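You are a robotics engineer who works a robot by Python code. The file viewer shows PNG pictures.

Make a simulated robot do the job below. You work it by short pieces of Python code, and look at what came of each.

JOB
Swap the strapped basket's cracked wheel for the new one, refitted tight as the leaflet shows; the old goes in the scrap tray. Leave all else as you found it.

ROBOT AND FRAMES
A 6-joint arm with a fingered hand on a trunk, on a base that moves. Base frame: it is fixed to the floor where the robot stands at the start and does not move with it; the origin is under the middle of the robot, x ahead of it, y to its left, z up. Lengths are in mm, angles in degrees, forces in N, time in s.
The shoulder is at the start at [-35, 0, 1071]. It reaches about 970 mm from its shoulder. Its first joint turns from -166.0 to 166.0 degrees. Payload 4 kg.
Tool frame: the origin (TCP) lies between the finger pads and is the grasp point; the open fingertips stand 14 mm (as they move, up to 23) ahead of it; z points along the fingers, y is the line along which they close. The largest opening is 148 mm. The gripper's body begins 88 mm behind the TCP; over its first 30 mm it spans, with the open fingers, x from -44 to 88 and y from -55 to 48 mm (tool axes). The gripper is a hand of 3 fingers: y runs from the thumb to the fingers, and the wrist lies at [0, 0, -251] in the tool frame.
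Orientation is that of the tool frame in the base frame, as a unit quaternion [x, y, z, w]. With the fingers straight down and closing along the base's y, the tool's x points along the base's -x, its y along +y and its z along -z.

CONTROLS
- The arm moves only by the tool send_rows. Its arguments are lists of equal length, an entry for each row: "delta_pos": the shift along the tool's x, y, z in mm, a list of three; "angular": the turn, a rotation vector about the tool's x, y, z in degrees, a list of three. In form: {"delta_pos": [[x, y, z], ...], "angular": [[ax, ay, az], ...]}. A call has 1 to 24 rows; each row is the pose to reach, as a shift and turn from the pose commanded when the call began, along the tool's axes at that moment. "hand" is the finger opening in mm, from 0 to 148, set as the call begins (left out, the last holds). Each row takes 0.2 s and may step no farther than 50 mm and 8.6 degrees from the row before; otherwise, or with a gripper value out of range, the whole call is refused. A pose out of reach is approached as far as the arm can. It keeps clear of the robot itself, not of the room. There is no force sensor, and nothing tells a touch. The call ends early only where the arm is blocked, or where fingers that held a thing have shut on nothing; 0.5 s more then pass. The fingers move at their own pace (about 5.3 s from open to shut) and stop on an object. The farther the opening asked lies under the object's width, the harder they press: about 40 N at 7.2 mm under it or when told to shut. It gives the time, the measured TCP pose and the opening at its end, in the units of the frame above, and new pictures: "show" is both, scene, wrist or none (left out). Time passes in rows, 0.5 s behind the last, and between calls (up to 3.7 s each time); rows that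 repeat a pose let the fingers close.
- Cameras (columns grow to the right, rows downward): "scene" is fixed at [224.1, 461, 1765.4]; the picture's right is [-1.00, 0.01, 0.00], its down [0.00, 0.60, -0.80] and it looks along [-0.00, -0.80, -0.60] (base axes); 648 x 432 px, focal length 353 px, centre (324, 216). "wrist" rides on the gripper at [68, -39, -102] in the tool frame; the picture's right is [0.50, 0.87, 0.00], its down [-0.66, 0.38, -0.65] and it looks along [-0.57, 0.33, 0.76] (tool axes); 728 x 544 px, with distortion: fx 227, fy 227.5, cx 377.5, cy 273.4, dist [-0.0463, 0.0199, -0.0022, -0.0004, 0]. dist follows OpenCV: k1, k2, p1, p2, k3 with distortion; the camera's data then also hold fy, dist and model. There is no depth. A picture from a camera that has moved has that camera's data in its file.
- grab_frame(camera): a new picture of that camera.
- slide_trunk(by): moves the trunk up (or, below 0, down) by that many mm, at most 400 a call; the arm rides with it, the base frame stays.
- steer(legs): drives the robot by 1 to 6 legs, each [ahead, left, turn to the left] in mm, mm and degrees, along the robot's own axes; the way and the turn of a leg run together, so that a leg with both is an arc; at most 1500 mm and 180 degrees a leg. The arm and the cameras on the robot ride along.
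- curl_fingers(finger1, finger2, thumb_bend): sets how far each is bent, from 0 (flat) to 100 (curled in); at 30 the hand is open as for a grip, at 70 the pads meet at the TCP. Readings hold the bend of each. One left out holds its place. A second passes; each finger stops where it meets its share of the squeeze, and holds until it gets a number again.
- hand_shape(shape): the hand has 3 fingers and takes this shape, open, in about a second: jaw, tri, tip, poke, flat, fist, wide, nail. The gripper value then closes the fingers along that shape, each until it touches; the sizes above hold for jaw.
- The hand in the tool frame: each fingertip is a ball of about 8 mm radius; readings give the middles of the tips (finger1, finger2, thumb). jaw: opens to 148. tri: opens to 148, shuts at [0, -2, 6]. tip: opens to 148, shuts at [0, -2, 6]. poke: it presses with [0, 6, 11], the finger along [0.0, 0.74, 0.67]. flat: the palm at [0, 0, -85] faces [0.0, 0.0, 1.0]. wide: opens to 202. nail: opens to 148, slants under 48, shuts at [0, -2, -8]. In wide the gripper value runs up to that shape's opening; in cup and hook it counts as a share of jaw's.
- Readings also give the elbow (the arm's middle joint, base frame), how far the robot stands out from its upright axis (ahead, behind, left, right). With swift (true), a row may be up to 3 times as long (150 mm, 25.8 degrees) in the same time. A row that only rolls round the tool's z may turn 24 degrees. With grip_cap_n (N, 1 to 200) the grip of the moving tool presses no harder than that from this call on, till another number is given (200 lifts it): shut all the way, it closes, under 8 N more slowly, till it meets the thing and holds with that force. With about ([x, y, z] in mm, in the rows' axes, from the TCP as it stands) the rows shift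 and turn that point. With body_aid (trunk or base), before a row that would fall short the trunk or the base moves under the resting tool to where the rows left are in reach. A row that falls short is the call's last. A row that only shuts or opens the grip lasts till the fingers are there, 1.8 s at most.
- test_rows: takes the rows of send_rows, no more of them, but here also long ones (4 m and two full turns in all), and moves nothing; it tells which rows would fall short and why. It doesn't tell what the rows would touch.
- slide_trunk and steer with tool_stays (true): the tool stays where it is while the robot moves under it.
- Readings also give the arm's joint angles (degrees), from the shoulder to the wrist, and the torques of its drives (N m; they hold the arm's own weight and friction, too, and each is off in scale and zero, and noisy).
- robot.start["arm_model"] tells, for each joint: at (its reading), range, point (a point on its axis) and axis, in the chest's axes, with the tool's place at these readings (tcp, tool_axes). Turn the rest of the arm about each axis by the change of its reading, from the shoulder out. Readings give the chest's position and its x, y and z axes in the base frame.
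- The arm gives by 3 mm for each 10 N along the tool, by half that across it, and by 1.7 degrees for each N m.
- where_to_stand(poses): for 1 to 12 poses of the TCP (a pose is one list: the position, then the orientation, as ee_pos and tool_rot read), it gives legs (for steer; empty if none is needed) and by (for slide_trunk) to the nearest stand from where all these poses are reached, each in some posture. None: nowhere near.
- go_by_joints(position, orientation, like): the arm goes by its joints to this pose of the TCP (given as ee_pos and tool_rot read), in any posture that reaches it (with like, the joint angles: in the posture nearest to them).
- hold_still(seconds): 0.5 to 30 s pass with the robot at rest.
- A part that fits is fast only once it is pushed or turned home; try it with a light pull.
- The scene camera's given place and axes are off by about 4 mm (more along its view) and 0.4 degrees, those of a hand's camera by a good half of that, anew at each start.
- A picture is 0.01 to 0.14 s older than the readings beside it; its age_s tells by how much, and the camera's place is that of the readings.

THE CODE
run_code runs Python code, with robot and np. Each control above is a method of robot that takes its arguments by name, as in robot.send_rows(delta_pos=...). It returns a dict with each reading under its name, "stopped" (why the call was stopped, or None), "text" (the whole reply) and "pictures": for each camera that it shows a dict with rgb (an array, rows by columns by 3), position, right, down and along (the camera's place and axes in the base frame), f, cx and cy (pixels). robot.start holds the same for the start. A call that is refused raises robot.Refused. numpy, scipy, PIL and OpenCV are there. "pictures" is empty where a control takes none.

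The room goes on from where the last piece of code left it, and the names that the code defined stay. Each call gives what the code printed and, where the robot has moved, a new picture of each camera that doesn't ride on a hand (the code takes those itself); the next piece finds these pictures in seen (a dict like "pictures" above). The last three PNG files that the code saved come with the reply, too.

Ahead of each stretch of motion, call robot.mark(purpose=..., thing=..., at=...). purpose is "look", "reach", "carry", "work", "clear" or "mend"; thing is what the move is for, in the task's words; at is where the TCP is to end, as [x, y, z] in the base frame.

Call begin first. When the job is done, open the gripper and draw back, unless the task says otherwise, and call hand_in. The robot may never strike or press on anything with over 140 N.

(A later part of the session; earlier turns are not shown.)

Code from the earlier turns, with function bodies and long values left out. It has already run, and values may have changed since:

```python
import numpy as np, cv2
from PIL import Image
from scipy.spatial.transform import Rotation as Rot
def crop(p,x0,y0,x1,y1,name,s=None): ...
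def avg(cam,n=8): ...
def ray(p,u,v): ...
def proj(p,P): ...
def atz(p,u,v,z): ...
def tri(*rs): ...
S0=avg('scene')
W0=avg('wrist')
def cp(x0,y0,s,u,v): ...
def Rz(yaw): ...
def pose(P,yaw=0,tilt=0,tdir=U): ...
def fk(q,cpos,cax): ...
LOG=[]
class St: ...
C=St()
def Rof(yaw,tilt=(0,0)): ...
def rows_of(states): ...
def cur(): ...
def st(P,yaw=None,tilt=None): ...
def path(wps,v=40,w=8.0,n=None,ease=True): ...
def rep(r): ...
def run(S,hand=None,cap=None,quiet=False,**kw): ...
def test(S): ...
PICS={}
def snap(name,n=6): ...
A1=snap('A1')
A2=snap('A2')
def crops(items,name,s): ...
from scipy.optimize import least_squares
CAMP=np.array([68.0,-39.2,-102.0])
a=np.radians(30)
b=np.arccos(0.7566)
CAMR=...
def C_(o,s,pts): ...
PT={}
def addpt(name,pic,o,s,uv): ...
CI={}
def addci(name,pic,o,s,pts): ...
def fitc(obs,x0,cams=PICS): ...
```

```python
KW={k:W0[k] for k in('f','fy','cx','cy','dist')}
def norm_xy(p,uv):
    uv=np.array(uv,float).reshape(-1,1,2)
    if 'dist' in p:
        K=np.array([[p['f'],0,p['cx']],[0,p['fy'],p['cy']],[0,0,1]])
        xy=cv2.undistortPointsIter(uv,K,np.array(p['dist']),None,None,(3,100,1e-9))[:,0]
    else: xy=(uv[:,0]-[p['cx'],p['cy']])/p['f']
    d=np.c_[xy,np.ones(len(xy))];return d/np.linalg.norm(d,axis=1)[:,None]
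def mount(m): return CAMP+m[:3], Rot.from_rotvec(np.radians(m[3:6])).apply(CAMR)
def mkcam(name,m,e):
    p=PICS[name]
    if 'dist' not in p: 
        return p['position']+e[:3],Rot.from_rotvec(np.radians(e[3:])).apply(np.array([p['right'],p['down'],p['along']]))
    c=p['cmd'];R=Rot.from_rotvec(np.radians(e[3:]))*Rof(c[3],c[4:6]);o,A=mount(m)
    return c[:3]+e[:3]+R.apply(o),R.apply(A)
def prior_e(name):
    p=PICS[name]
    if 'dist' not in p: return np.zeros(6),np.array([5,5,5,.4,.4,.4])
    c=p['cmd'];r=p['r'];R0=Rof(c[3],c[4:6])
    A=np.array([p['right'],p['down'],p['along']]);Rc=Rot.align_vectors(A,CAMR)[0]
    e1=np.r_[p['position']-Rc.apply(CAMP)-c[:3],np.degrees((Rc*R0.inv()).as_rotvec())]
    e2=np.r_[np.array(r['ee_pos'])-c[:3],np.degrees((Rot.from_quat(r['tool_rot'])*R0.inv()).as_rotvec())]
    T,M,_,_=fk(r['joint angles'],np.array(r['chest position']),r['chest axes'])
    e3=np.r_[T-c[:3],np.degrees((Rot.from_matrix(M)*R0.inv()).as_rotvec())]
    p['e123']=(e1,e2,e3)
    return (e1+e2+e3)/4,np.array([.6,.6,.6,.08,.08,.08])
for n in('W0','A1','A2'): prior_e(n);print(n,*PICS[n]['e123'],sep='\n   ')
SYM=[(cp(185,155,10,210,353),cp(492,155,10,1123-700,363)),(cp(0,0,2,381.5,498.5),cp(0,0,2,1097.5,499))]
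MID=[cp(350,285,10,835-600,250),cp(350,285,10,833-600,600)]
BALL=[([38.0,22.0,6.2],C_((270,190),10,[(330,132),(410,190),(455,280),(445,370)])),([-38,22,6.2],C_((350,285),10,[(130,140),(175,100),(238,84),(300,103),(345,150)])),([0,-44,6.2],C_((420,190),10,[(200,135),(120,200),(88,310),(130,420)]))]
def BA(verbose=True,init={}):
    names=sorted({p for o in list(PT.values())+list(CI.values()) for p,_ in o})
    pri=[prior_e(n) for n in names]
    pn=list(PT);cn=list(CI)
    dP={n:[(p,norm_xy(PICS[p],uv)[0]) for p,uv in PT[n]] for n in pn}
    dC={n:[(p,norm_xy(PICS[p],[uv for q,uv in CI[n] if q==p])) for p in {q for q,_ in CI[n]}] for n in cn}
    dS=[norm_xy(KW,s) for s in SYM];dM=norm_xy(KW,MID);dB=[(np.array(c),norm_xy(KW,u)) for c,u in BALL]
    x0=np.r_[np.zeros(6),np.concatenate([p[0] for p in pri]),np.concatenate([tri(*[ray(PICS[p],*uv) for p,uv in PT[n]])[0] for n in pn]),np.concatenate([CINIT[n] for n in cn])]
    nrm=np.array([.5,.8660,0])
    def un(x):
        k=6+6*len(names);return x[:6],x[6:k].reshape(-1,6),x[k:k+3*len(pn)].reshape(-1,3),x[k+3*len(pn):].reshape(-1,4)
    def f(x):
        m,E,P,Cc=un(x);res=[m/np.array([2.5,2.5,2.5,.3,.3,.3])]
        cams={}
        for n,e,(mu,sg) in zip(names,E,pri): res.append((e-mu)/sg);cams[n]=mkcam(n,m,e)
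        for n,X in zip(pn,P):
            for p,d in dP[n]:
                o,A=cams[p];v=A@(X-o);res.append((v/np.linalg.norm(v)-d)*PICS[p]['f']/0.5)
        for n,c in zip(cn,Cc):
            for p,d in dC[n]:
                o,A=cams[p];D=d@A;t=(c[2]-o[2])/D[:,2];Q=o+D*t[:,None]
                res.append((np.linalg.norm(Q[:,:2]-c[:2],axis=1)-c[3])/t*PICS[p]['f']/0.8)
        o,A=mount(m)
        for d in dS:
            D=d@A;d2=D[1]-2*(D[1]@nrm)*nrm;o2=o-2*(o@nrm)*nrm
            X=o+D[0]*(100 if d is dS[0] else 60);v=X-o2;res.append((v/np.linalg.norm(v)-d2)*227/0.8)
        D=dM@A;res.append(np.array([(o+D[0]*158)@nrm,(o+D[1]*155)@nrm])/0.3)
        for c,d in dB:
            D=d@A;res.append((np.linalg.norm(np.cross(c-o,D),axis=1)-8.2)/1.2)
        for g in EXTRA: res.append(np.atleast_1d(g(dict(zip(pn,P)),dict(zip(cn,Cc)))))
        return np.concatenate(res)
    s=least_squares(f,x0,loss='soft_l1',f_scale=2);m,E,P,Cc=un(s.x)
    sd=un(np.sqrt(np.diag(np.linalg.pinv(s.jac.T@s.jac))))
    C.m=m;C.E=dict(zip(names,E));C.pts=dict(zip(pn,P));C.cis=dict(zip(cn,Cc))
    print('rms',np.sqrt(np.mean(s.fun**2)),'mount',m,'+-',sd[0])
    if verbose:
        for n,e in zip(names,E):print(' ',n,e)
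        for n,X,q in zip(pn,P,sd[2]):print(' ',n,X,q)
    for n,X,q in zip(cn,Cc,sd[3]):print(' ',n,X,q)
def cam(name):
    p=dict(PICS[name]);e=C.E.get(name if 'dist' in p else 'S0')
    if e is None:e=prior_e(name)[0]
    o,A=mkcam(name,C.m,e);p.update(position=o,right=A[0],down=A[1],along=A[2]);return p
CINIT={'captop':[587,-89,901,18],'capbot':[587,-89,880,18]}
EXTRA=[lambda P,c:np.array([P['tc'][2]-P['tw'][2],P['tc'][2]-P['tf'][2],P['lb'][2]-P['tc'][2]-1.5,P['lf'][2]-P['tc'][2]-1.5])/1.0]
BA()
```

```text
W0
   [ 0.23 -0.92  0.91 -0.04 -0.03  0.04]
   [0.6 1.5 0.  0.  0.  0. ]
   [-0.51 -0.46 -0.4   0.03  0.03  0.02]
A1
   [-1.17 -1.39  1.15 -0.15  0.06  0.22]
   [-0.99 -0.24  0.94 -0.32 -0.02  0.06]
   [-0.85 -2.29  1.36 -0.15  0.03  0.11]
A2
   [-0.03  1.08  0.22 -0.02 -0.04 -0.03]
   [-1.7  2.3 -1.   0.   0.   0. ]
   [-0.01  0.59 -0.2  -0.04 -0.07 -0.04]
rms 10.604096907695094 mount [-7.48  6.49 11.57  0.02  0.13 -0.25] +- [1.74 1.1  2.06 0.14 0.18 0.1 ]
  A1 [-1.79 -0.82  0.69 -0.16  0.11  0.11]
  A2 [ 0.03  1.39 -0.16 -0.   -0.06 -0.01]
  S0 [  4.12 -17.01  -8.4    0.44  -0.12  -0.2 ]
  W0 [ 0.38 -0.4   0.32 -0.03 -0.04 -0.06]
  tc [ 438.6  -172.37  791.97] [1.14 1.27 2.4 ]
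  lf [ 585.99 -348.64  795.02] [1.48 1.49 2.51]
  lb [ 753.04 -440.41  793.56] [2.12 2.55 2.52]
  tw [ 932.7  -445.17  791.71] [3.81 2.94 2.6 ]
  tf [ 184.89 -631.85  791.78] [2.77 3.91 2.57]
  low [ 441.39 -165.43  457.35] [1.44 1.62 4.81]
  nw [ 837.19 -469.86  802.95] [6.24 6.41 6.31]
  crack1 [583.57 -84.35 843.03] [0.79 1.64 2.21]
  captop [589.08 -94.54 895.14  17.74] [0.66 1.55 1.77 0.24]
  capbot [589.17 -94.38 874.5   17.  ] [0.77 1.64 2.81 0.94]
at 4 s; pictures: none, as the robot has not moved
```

```python
BALL=[([0,-44,6.2],BALL[0][1]),BALL[1],([38,22,6.2],BALL[2][1])]
for s_ in SYM:
    D=norm_xy(KW,s_)@CAMR;print(D,D@np.array([.5,.866,0]))
BA()
```

```text
[[-0.54 -0.37  0.76]
 [ 0.02  0.62  0.78]] [-0.59  0.55]
[[-0.7  -0.34  0.63]
 [-0.09  0.75  0.65]] [-0.64  0.61]
rms 0.5806668487412033 mount [ 0.38  1.53  0.57 -0.26  0.04 -0.37] +- [0.85 0.57 1.19 0.13 0.17 0.1 ]
  A1 [-1.05 -1.53  0.69 -0.19  0.09  0.11]
  A2 [-0.31  1.46 -0.37  0.02 -0.03 -0.02]
  S0 [-0.68 -2.05  1.83  0.15 -0.23 -0.22]
  W0 [ 0.26  0.13  0.41  0.02 -0.05 -0.01]
  tc [ 435.92 -167.99  797.67] [1.   1.06 2.2 ]
  lf [ 586.58 -348.12  800.17] [1.37 1.36 2.26]
  lb [ 757.39 -441.54  799.48] [1.82 2.47 2.33]
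  tw [ 939.54 -445.52  797.71] [3.25 2.79 2.4 ]
  tf [ 180.01 -632.85  797.67] [2.32 3.66 2.37]
  low [ 439.97 -161.34  458.43] [1.42 1.46 4.58]
  nw [ 837.02 -465.26  814.4 ] [6.07 6.21 5.94]
  crack1 [583.37 -77.59 848.37] [0.76 1.06 2.02]
  captop [588.88 -88.08 901.62  18.28] [0.61 0.96 1.44 0.22]
  capbot [589.02 -87.81 880.41  17.42] [0.74 1.09 2.65 0.96]
at 4 s; pictures: none, as the robot has not moved
```

```python
robot.mark(purpose='reach',thing='red cap on the cracked wheel',at=[589,-88.6,896])
run(path([st([589.1,-88.6,896])],v=20),hand=52);A3=snap('A3')
def circ(c,n=90):
    a=np.linspace(0,2*np.pi,n);return np.c_[c[0]+c[3]*np.cos(a),c[1]+c[3]*np.sin(a),np.full(n,c[2])]
def show(name,box,s,circles=(),fn='a.png',pts=(),gain=1.0):
    p=cam(name);x0,y0,x1,y1=box
    im=np.array(Image.fromarray(np.clip(p['rgb'][y0:y1,x0:x1]*gain,0,255).astype(np.uint8)).resize(((x1-x0)*s,(y1-y0)*s),Image.BICUBIC))
    cols=[(0,255,0),(0,255,255),(255,255,0),(255,0,255),(255,255,255)]
    for i,c in enumerate(circles):
        for q in (proj(p,circ(c))-[x0,y0]+.5)*s: cv2.circle(im,(int(q[0]),int(q[1])),1,cols[i%5],-1)
    for X in pts:
        q=(proj(p,X)[0]-[x0,y0]+.5)*s;cv2.drawMarker(im,(int(q[0]),int(q[1])),(255,255,0),cv2.MARKER_CROSS,12)
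    Image.fromarray(im).save(fn);print(fn,name,box,s)
show('A3',(290,170,460,340),7,[C.cis['captop'],C.cis['capbot']])
```

```text
t 5.7 stop None cmd [ 589.1  -88.6  896.  -120.     0.     0. ] ee [589.2, -89.1, 894.9] err [ 0.1 -0.5 -1.1] rot err [0. 0. 0.] grip 52.1
   tips [[29.3, 17.3, 5.8], [-29.0, 16.7, 5.6], [0.1, -32.9, 6.9]] bend [56.0, 56.0, 56.0] 
   q [8.4, 40.3, 0.0, 69.7, 1.6, 60.4, 20.9] tau [-0.82, -30.01, 0.46, -8.36, -0.05, -0.58, 0.22]
A3 cam in tool (read) [  68.63  -38.93 -102.3 ] (cmd) [  68.25  -38.59 -101.2 ]
a.png A3 (290, 170, 460, 340) 7
at 6 s; pictures: scene, a.png
```

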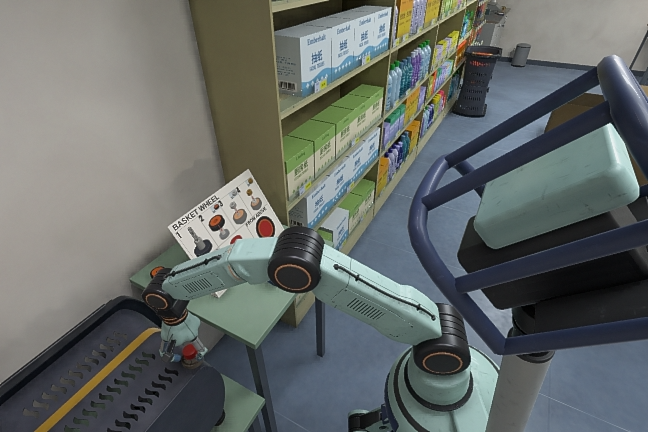

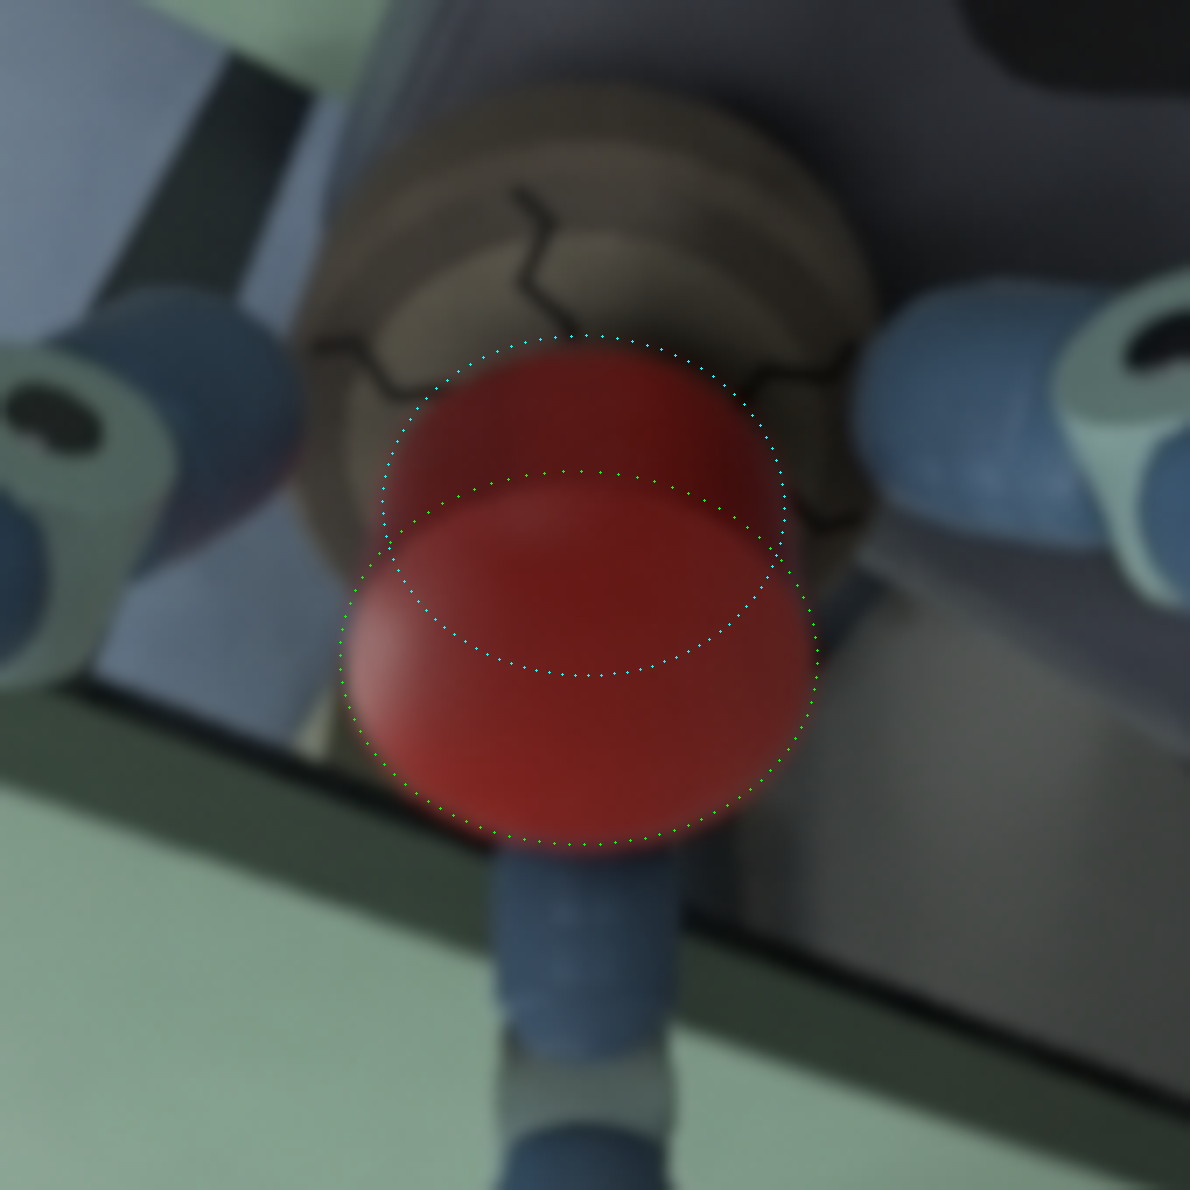

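```python
addci('captop','A3',(290,170),7,[(580,480),(470,497),(390,550),(345,660),(385,770),(470,830),(585,855),(700,828),(785,765),(820,665),(775,555),(690,500)])
addci('capbot','A3',(290,170),7,[(405,430),(480,368),(580,343),(680,362),(760,425)])
addpt('crack1','A3',(290,170),7,(523,280))
EXTRA.append(lambda P,c:np.r_[c['captop'][[0,1,3]]-c['capbot'][[0,1,3]]]/0.3)
run([cur()],hand=25,cap=30);A4=snap('A4')
BA(False)
show('A4',(290,170,460,340),7,[C.cis['captop'],C.cis['capbot']])
```

```text
t 7.3 stop None cmd [ 589.1  -88.6  896.  -120.     0.     0. ] ee [588.8, -87.9, 892.8] err [-0.3  0.7 -3.2] rot err [0. 0. 0.] grip 35.4
   tips [[19.4, 12.1, 4.8], [-19.5, 10.1, 4.6], [0.0, -22.5, 5.2]] bend [62.0, 64.0, 60.0] 
   q [8.4, 40.3, 0.0, 69.7, 1.7, 60.3, 20.9] tau [-0.35, -34.59, 0.14, -11.08, 0.18, -0.55, 0.1]
A4 cam in tool (read) [  66.38  -38.43 -103.8 ] (cmd) [  66.83  -39.05 -100.6 ]
rms 0.620568315495639 mount [ 0.32  1.6   0.72 -0.26  0.02 -0.35] +- [0.84 0.56 1.17 0.12 0.16 0.09]
  captop [588.95 -88.31 901.79  18.29] [0.44 0.89 1.27 0.18]
  capbot [589.05 -88.32 881.82  18.13] [0.47 0.89 1.55 0.32]
a.png A4 (290, 170, 460, 340) 7
at 7 s; pictures: scene, a.png
```

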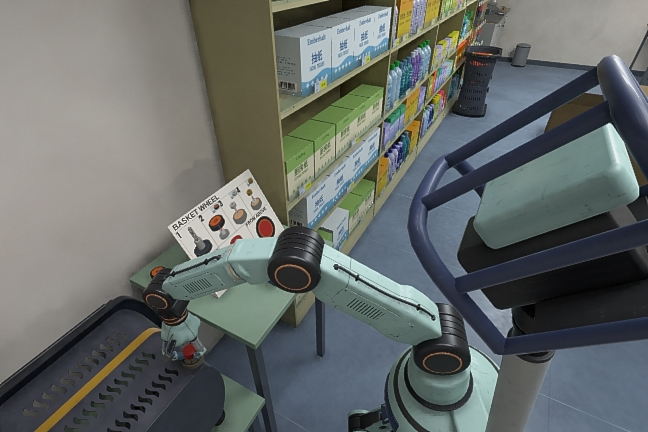

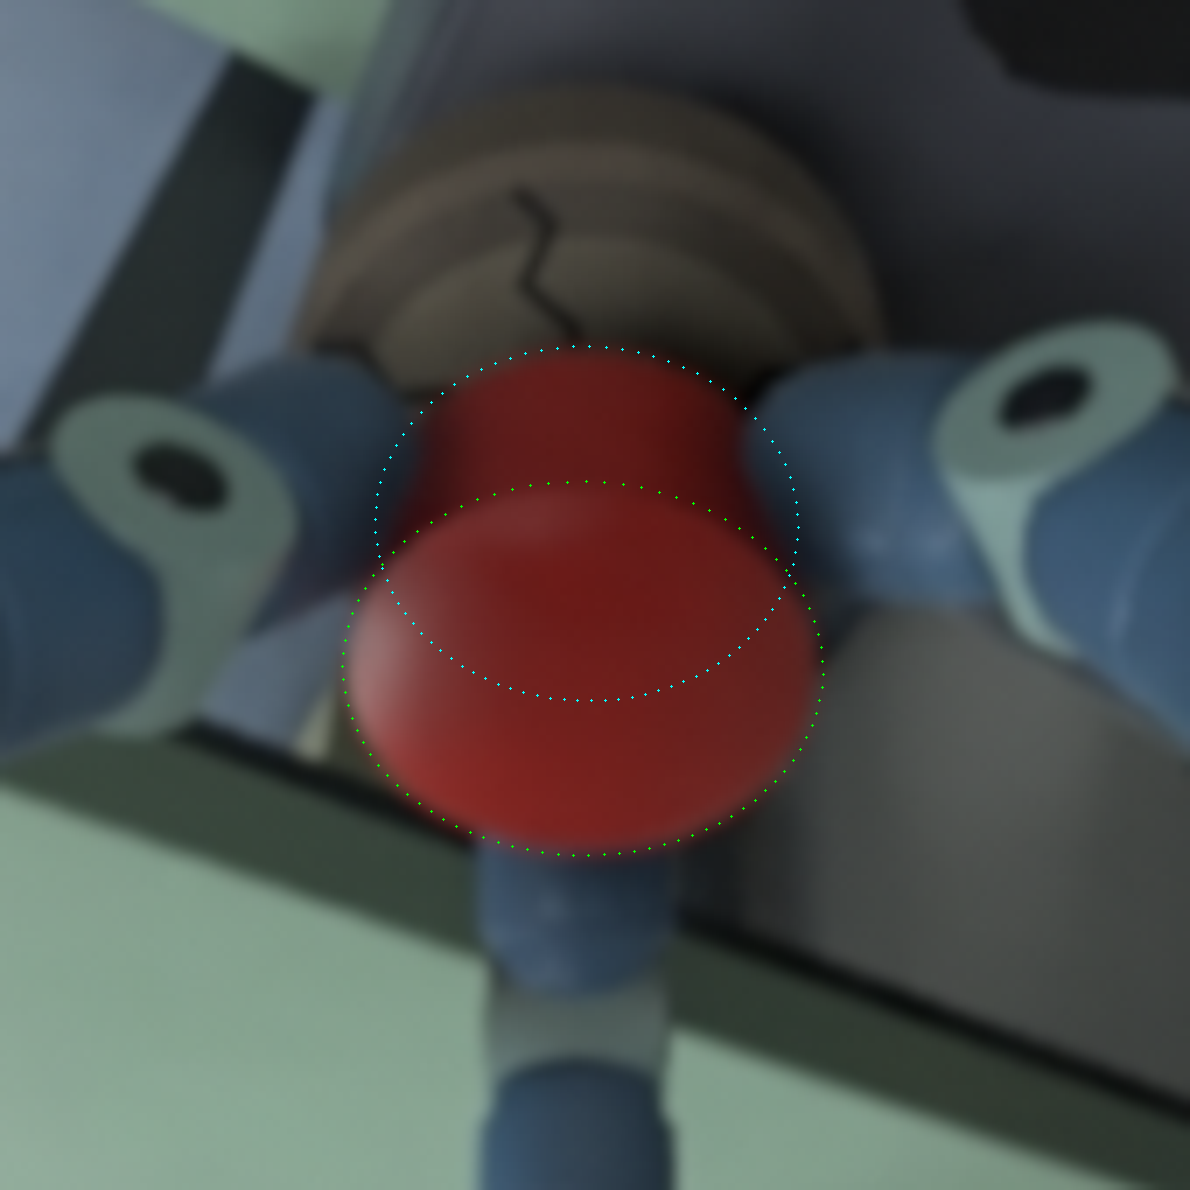

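```python
robot.mark(purpose='work',thing='red cap: pull it off',at=[589.1,-88.6,931])
run([st([589.1,-88.6,896+d]) for d in (2,4.5,7,10,14,20,28,35)]);A5=snap('A5')
show('A5',(290,170,460,340),7,[C.cis['captop']+[0,0,35,0],C.cis['capbot']+[0,0,35,0]])
crop(avg('scene',4),155,315,225,385,'b.png',14)
```

```text
t 9.9 stop None cmd [ 589.1  -88.6  931.  -120.     0.     0. ] ee [589.4, -87.7, 931.1] err [0.3 0.9 0.1] rot err [-0.04 -0.16  0.  ] grip 35.1
   tips [[20.9, 10.9, 4.1], [-17.9, 9.8, 3.7], [-0.2, -23.5, 3.7]] bend [63.0, 64.0, 61.0] 
   q [8.4, 37.8, 0.0, 68.0, 1.6, 64.5, 21.0] tau [-0.26, -29.15, 0.36, -8.66, 0.02, -0.46, 0.22]
A5 cam in tool (read) [  66.27  -38.86 -102.26] (cmd) [  67.13  -39.33 -102.3 ]
a.png A5 (290, 170, 460, 340) 7
b.png origin 155 315 scale 14
at 10 s; pictures: scene, a.png, b.png
```

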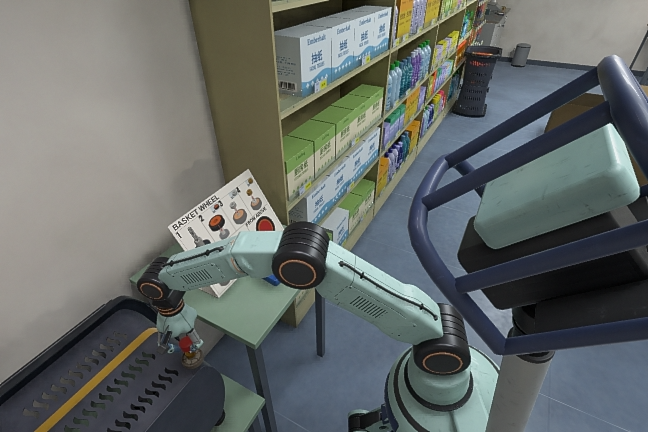

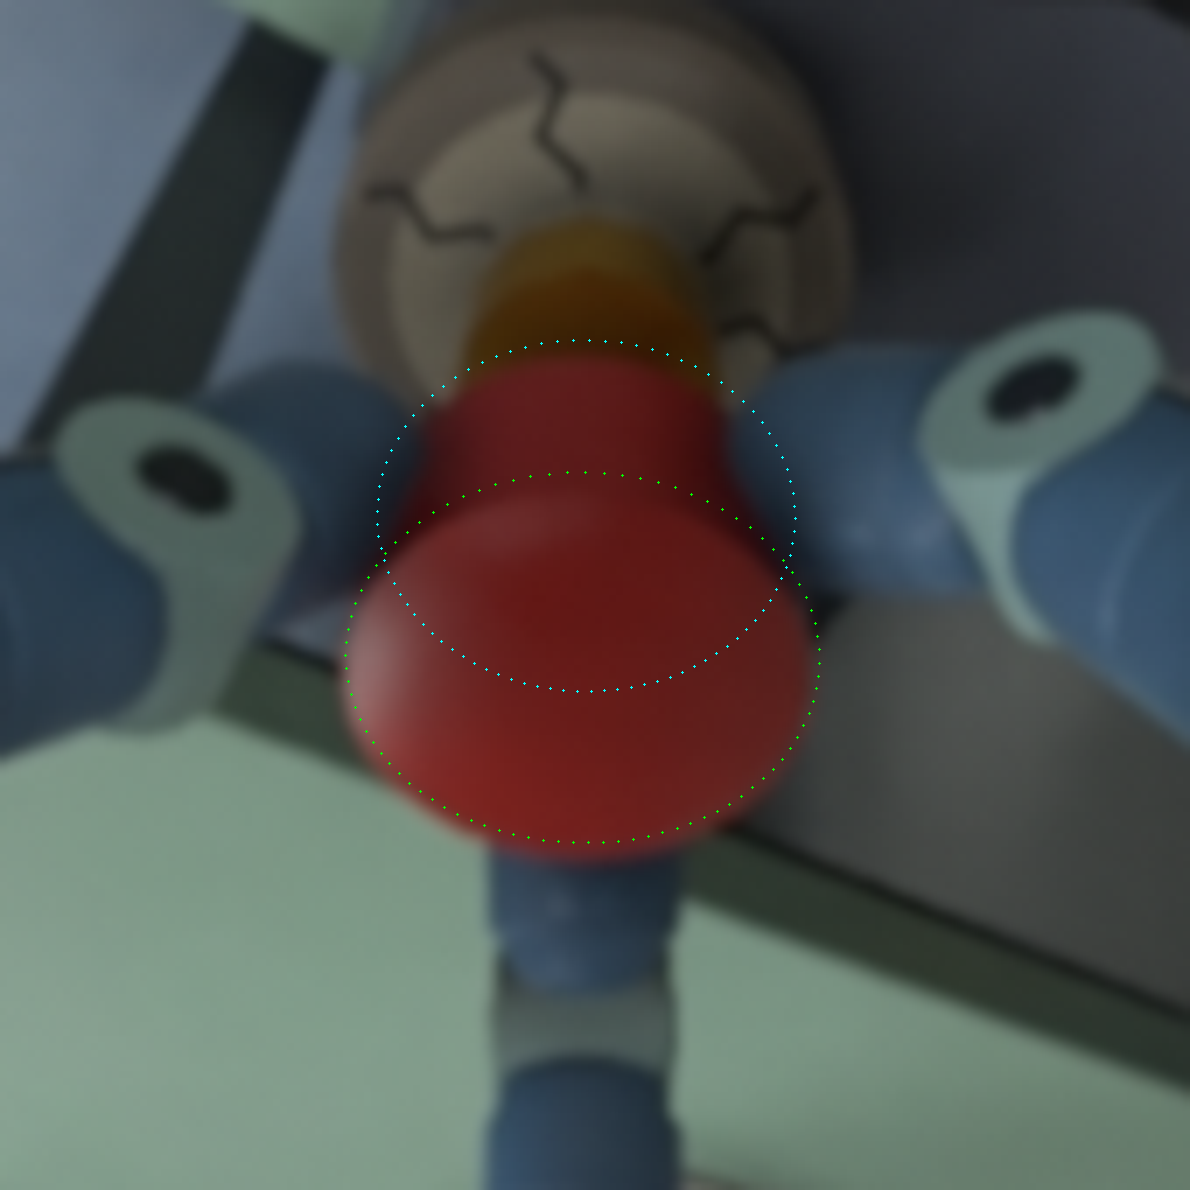

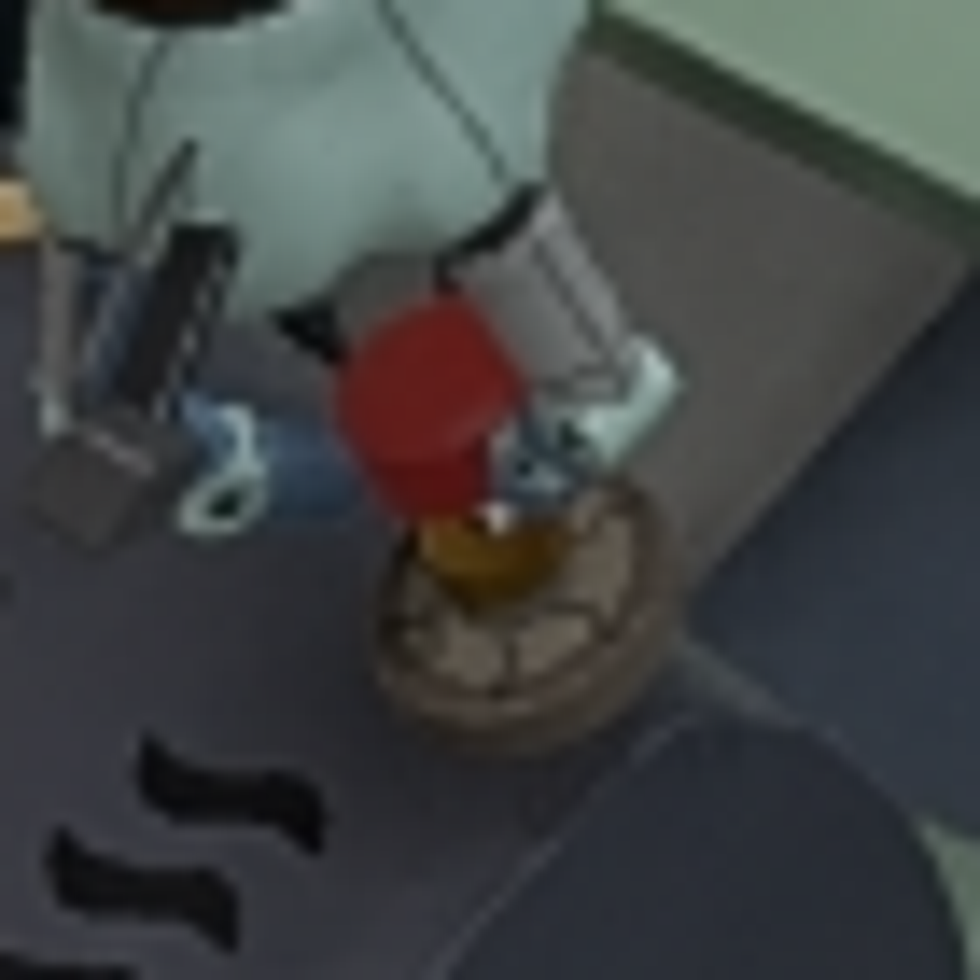

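```python
TC=C.pts['tc'].copy();U=C.pts['tw']-TC;U[2]=0;U/=np.linalg.norm(U);V=np.array([U[1],-U[0],0])
def T(u,v,z): return np.r_[(TC+u*U+v*V)[:2],z]
PCAP=T(150,145,0)[:2];PNUT=T(62,90,0)[:2];PSP=T(145,55,0)[:2];print(PCAP,PNUT,PSP)
robot.mark(purpose='carry',thing='red cap: lay it on the table',at=[*PCAP,811])
S=path([st([570,-120,938],-135),st([*(PCAP+[8,20]),880],-185),st([*PCAP,822],-195)],v=[30,40,25]);print(len(S))
run(S);A6=snap('A6')
show('A6',(0,0,728,544),2,pts=[C.pts[k] for k in ('tc','lf','lb','tw','low','nw','crack1')])
crop(avg('scene',4),165,330,220,385,'b.png',18)
```

```text
[ 497.4  -367.59] [ 446.91 -276.93] [ 536.49 -286.37]
13
t 12.9 stop None cmd [ 497.4  -367.59  822.   -195.      0.      0.  ] ee [499.0, -367.8, 822.1] err [ 1.6  -0.21  0.1 ] rot err [0.13 0.1  0.07] grip 35.1
   tips [[18.3, 11.5, 2.8], [-19.2, 10.3, 4.9], [-0.2, -23.5, 3.7]] bend [63.0, 63.0, 61.0] 
   q [35.0, 50.9, 0.0, 64.6, 6.7, 56.9, 66.6] tau [1.62, -32.08, 0.03, -8.62, -0.03, -0.57, 0.12]
A6 cam in tool (read) [  67.88  -37.38 -102.09] (cmd) [  69.67  -37.5  -102.1 ]
Traceback (most recent call last):
  File "code17", line 8, in <module>
    show('A6',(0,0,728,544),2,pts=[C.pts[k] for k in ('tc','lf','lb','tw','low','nw','crack1')])
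    ~~~~^^^^^^^^^^^^^^^^^^^^^^^^^^^^^^^^^^^^^^^^^^^^^^^^^^^^^^^^^^^^^^^^^^^^^^^^^^^^^^^^^^^^^^^^
  File "code14", line 13, in show
    q=(proj(p,X)[0]-[x0,y0]+.5)*s;cv2.drawMarker(im,(int(q[0]),int(q[1])),(255,255,0),cv2.MARKER_CROSS,12)
                                  ~~~~~~~~~~~~~~^^^^^^^^^^^^^^^^^^^^^^^^^^^^^^^^^^^^^^^^^^^^^^^^^^^^^^^^^^
cv2.error: OpenCV(4.12.0) :-1: error: (-5:Bad argument) in function 'drawMarker'
> Overload resolution failed:
>  - Can't parse 'position'. Sequence item with index 0 has a wrong type
>  - Can't parse 'position'. Sequence item with index 0 has a wrong type
at 13 s; pictures: scene
```

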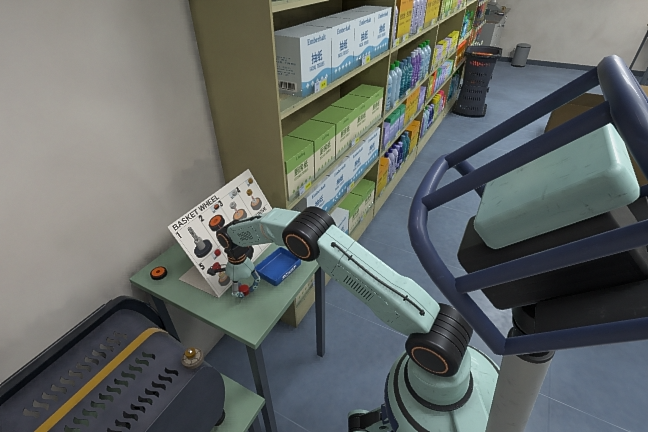

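```python
def show(name,box,s,circles=(),fn='a.png',pts=(),gain=1.0):
    p=cam(name);x0,y0,x1,y1=box
    im=np.array(Image.fromarray(np.clip(p['rgb'][y0:y1,x0:x1]*gain,0,255).astype(np.uint8)).resize(((x1-x0)*s,(y1-y0)*s),Image.BICUBIC))
    cols=[(0,255,0),(0,255,255),(255,255,0),(255,0,255),(255,255,255)]
    for i,c in enumerate(circles):
        for q in (proj(p,circ(c))-[x0,y0]+.5)*s:
            if np.abs(q).max()<1e4: cv2.circle(im,(int(q[0]),int(q[1])),1,cols[i%5],-1)
    for X in pts:
        q=(proj(p,X)[0]-[x0,y0]+.5)*s
        if np.abs(q).max()<1e4 and (X-p['position'])@p['along']>0: cv2.drawMarker(im,(int(q[0]),int(q[1])),(255,255,0),cv2.MARKER_CROSS,12)
    Image.fromarray(im).save(fn);print(fn,name,box,s)
show('A6',(0,0,728,544),2,pts=[C.pts[k] for k in ('tc','lf','tf','lb','tw','low','nw','crack1')])
PICS['S2']=avg('scene',8)
crop(PICS['S2'],170,335,215,380,'b.png',22)
```

```text
a.png A6 (0, 0, 728, 544) 2
b.png origin 170 335 scale 22
at 13 s; pictures: a.png, b.png
```

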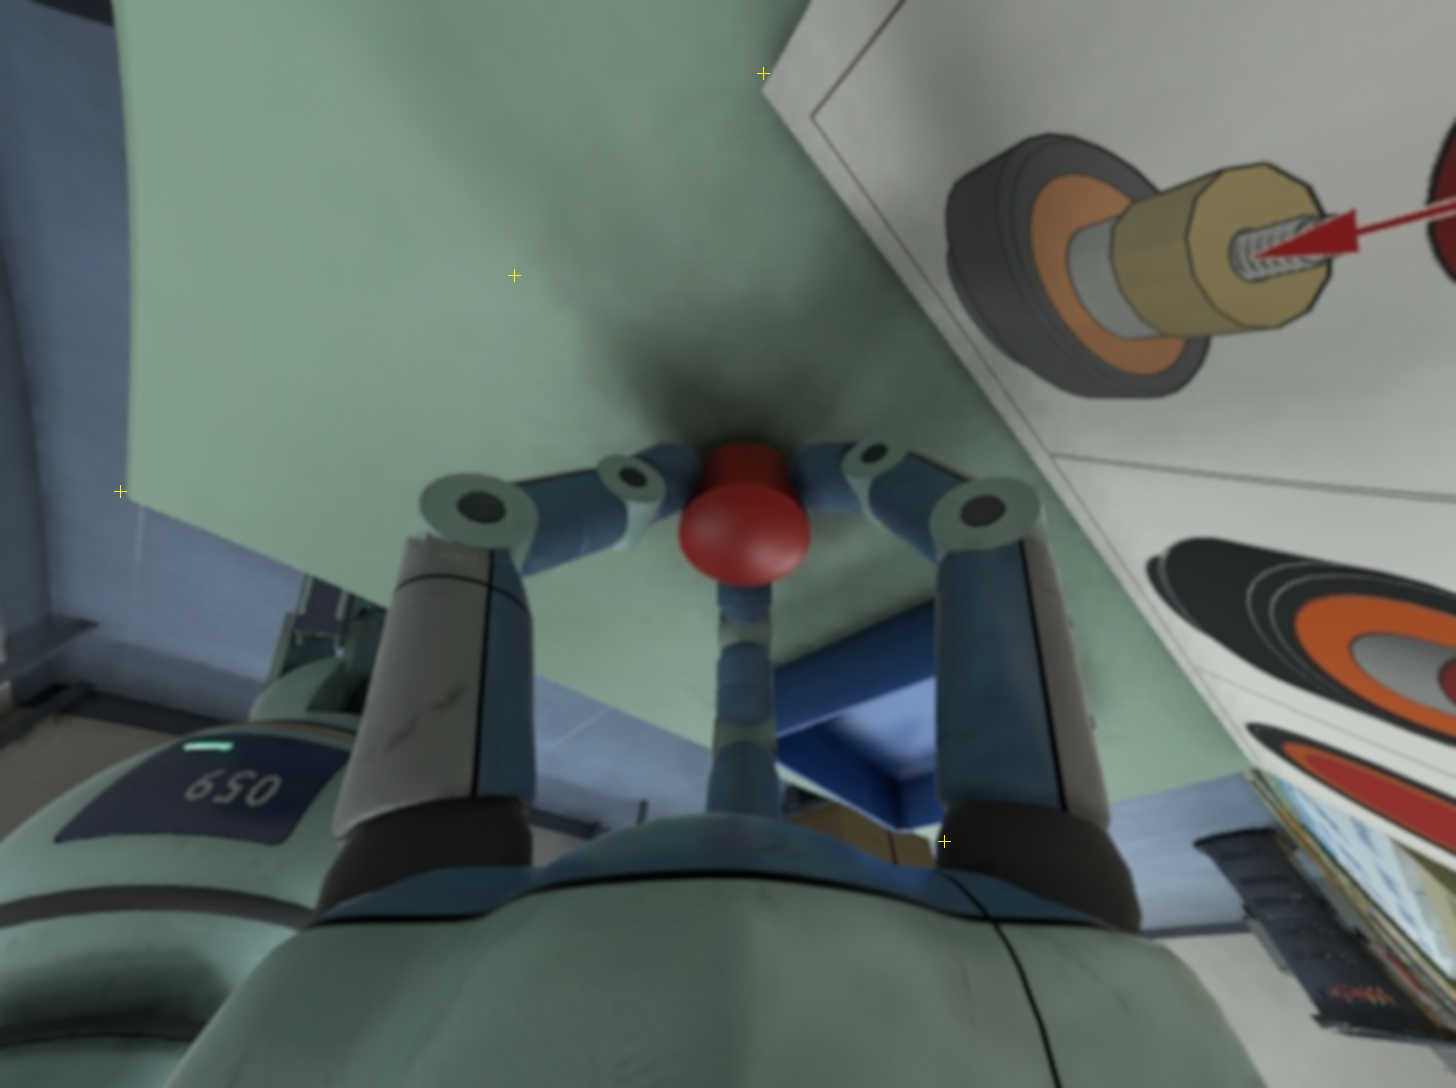

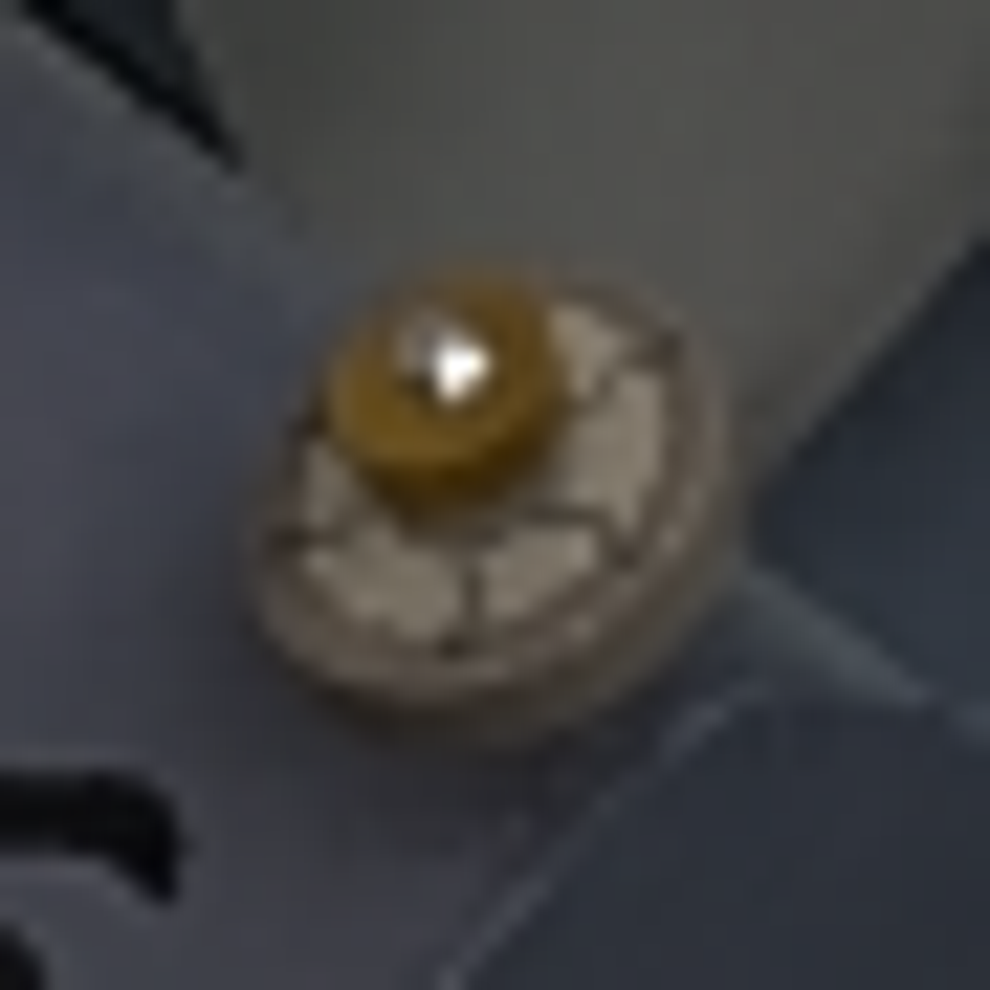

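```python
addpt('tc','A6',(0,0),2,(126,497));addpt('lf','A6',(0,0),2,(761,91));addpt('crack1','A5',(290,170),7,(541,135))
BA()
def jac(r):
    Tt,M,pts,axs=fk(r['joint angles'],np.array(r['chest position']),r['chest axes'])
    return np.array([np.r_[np.cross(a,(Tt-p)/1000),a] for p,a in zip(pts,axs)])
def intool(name):
    p=dict(PICS[name]);o,A=mount(C.m);p.update(position=o,right=A[0],down=A[1],along=A[2]);return p
ob=[('A5',uv) for uv in C_((290,170),7,[(580,487),(470,505),(385,562),(340,670),(385,785),(470,843),(580,866),(700,838),(785,770),(818,675),(772,565),(690,508)])]
print('cap top in tool',fitc(ob,[0,0,-6,18],{'A5':intool('A5')}))
def fitr(name,uvs,r,z0,tool=True):
    p=intool(name) if tool else cam(name);rs=[ray(p,*uv) for uv in uvs]
    def f(x): return [np.linalg.norm((o+d*(x[2]-o[2])/d[2])[:2]-x[:2])-r for o,d in rs]
    c0=np.mean([o+d*(z0-o[2])/d[2] for o,d in rs],0)
    s=least_squares(f,c0);return s.x,np.round(s.fun,1)
print(fitr('A5',[o[1] for o in ob],18.3,-6))
```

```text
rms 0.59817085042287 mount [ 0.95  1.26  0.01 -0.26  0.01 -0.33] +- [0.72 0.51 1.07 0.11 0.14 0.09]
  A1 [-1.1  -1.8   0.8  -0.2   0.09  0.09]
  A2 [-0.31  1.24 -0.21 -0.   -0.02 -0.02]
  A3 [ 0.08 -0.11 -1.22  0.02 -0.02  0.03]
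  A5 [-0.29 -0.05  0.25 -0.01 -0.08  0.02]
  A6 [ 1.37 -0.72  0.09  0.11  0.1   0.07]
  S0 [-0.64 -1.17  2.31  0.12 -0.23 -0.26]
  W0 [ 0.21  0.24  0.39  0.03 -0.04  0.  ]
  tc [ 435.3  -168.05  798.64] [0.73 0.93 1.34]
  lf [ 585.36 -348.12  801.27] [0.84 0.63 1.61]
  lb [ 756.97 -441.67  800.36] [1.65 2.15 1.63]
  tw [ 938.87 -445.8   798.67] [3.03 2.56 1.67]
  tf [ 179.21 -632.6   798.63] [1.96 3.2  1.67]
  low [ 439.63 -161.43  459.03] [1.23 1.35 3.92]
  nw [ 836.42 -465.54  815.27] [6.03 6.17 5.8 ]
  crack1 [582.9  -78.19 850.95] [0.45 0.91 1.71]
  captop [588.95 -88.06 901.78  18.4 ] [0.4  0.86 1.26 0.17]
  capbot [589.05 -88.06 881.69  18.24] [0.44 0.86 1.54 0.31]
cap top in tool (array([  68.95,  -37.94, -101.99,    0.  ]), array([ 0.,  0., -0., -0., -0.,  0.,  0., -0., -0., -0., -0.,  0.]))
(array([ 1.04, -1.09, -9.18]), array([ 0.1,  0.1, -0.1, -0.3, -0.1,  0.1,  0.4, -0. , -0.2, -0.1,  0. ,
        0.2]))
at 13 s; pictures: none, as the robot has not moved
```

```python
def fz(r,r0):
    J=jac(r);d=np.array(r['joint torques'])-np.array(r0['joint torques'])
    return 'dtau',d,'push-down est (J2,J4)',-d[1]/J[1,2],-d[3]/J[3,2]
r0=C.r
r=run([st([*PCAP,z]) for z in (817,813,810.5,809.3)]);print(fz(r,r0));A7=snap('A7')
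crops([(A6,310,190,440,310),(A7,310,190,440,310)],'a.png',6)
```

```text
t 14.1 stop None cmd [ 497.4  -367.59  809.3  -195.      0.      0.  ] ee [498.8, -367.7, 813.0] err [ 1.4  -0.11  3.7 ] rot err [-0.01 -0.11  0.18] grip 35.6
   tips [[18.3, 11.5, 2.8], [-18.9, 10.2, 3.7], [-0.1, -21.6, 4.0]] bend [63.0, 64.0, 60.0] 
   q [34.9, 51.5, 0.0, 65.1, 6.8, 55.5, 66.5] tau [1.33, -23.55, 0.56, -4.2, -0.33, -0.83, 0.19]
('dtau', array([-0.29,  8.53,  0.53,  4.42, -0.3 , -0.26,  0.07]), 'push-down est (J2,J4)', np.float64(13.216919692682449), np.float64(14.480824975033254))
A7 cam in tool (read) [  67.77  -37.87 -101.06] (cmd) [  68.83  -38.31 -104.9 ]
at 14 s; pictures: scene, a.png
```

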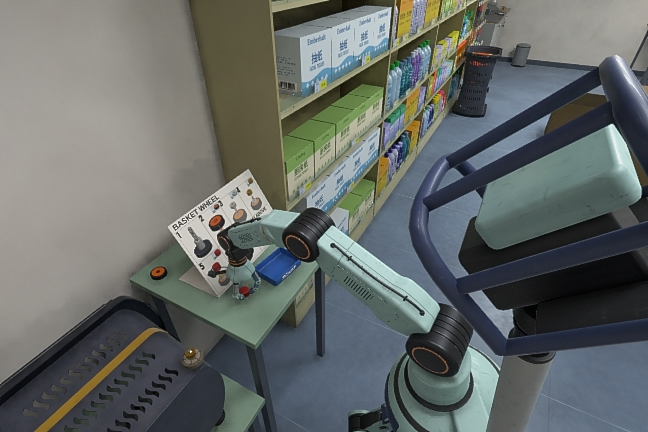

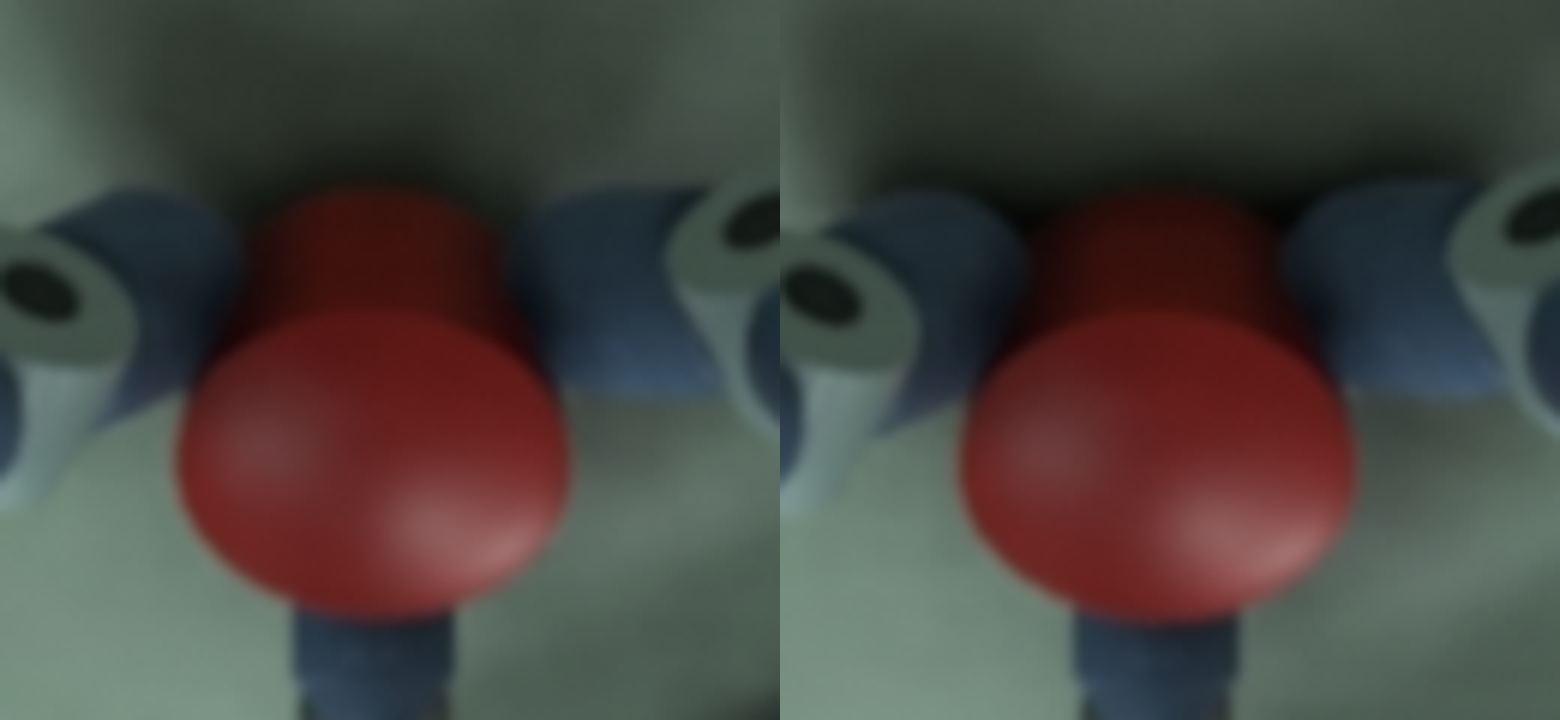

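```python
robot.mark(purpose='clear',thing='red cap',at=[*PCAP,850])
run([st([*PCAP,z]) for z in (812.5,814.5,817,828,850)],hand=54);A8=snap('A8')
robot.mark(purpose='reach',thing='brass nut on the axle',at=[589,-88,878])
S=path([st([520,-280,920],-215),st([578,-110,940],-255),st([589,-88.2,925],-262)],v=[42,42,20]);print(len(S))
run(S);B1=snap('B1')
show('A8',(290,150,460,320),7,[np.r_[PCAP,821,18.3],np.r_[PCAP,801,18.3]],fn='a.png')
show('B1',(310,160,440,290),9,fn='b.png',gain=1.4)
```

```text
t 15.6 stop None cmd [ 497.4  -367.59  850.   -195.      0.      0.  ] ee [497.4, -367.9, 850.9] err [ 0.   -0.31  0.9 ] rot err [ 0.11 -0.01  0.18] grip 54.5
   tips [[30.3, 17.8, 6.0], [-29.9, 17.6, 4.9], [-0.2, -35.5, 5.7]] bend [55.0, 56.0, 55.0] 
   q [35.2, 48.2, 0.0, 65.1, 6.5, 58.9, 66.6] tau [1.17, -31.5, 0.23, -7.95, -0.13, -0.4, 0.21]
A8 cam in tool (read) [  68.49  -39.95 -101.04] (cmd) [  68.47  -39.67 -102.  ]
11
t 18.2 stop None cmd [ 589.   -88.2  925.  -262.     0.     0. ] ee [589.7, -86.7, 925.3] err [0.7 1.5 0.3] rot err [-0.26  0.23 -0.13] grip 54.2
   tips [[30.3, 17.8, 6.0], [-29.9, 17.6, 4.9], [-0.2, -35.5, 5.7]] bend [55.0, 56.0, 56.0] 
   q [8.2, 38.4, 0.0, 68.0, 1.3, 64.2, 163.5] tau [-0.15, -29.49, 0.18, -9.34, 0.03, -0.6, 0.06]
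B1 cam in tool (read) [  69.08  -38.51 -102.2 ] (cmd) [  67.38  -39.71 -102.6 ]
a.png A8 (290, 150, 460, 320) 7
b.png B1 (310, 160, 440, 290) 9
at 18 s; pictures: scene, a.png, b.png
```

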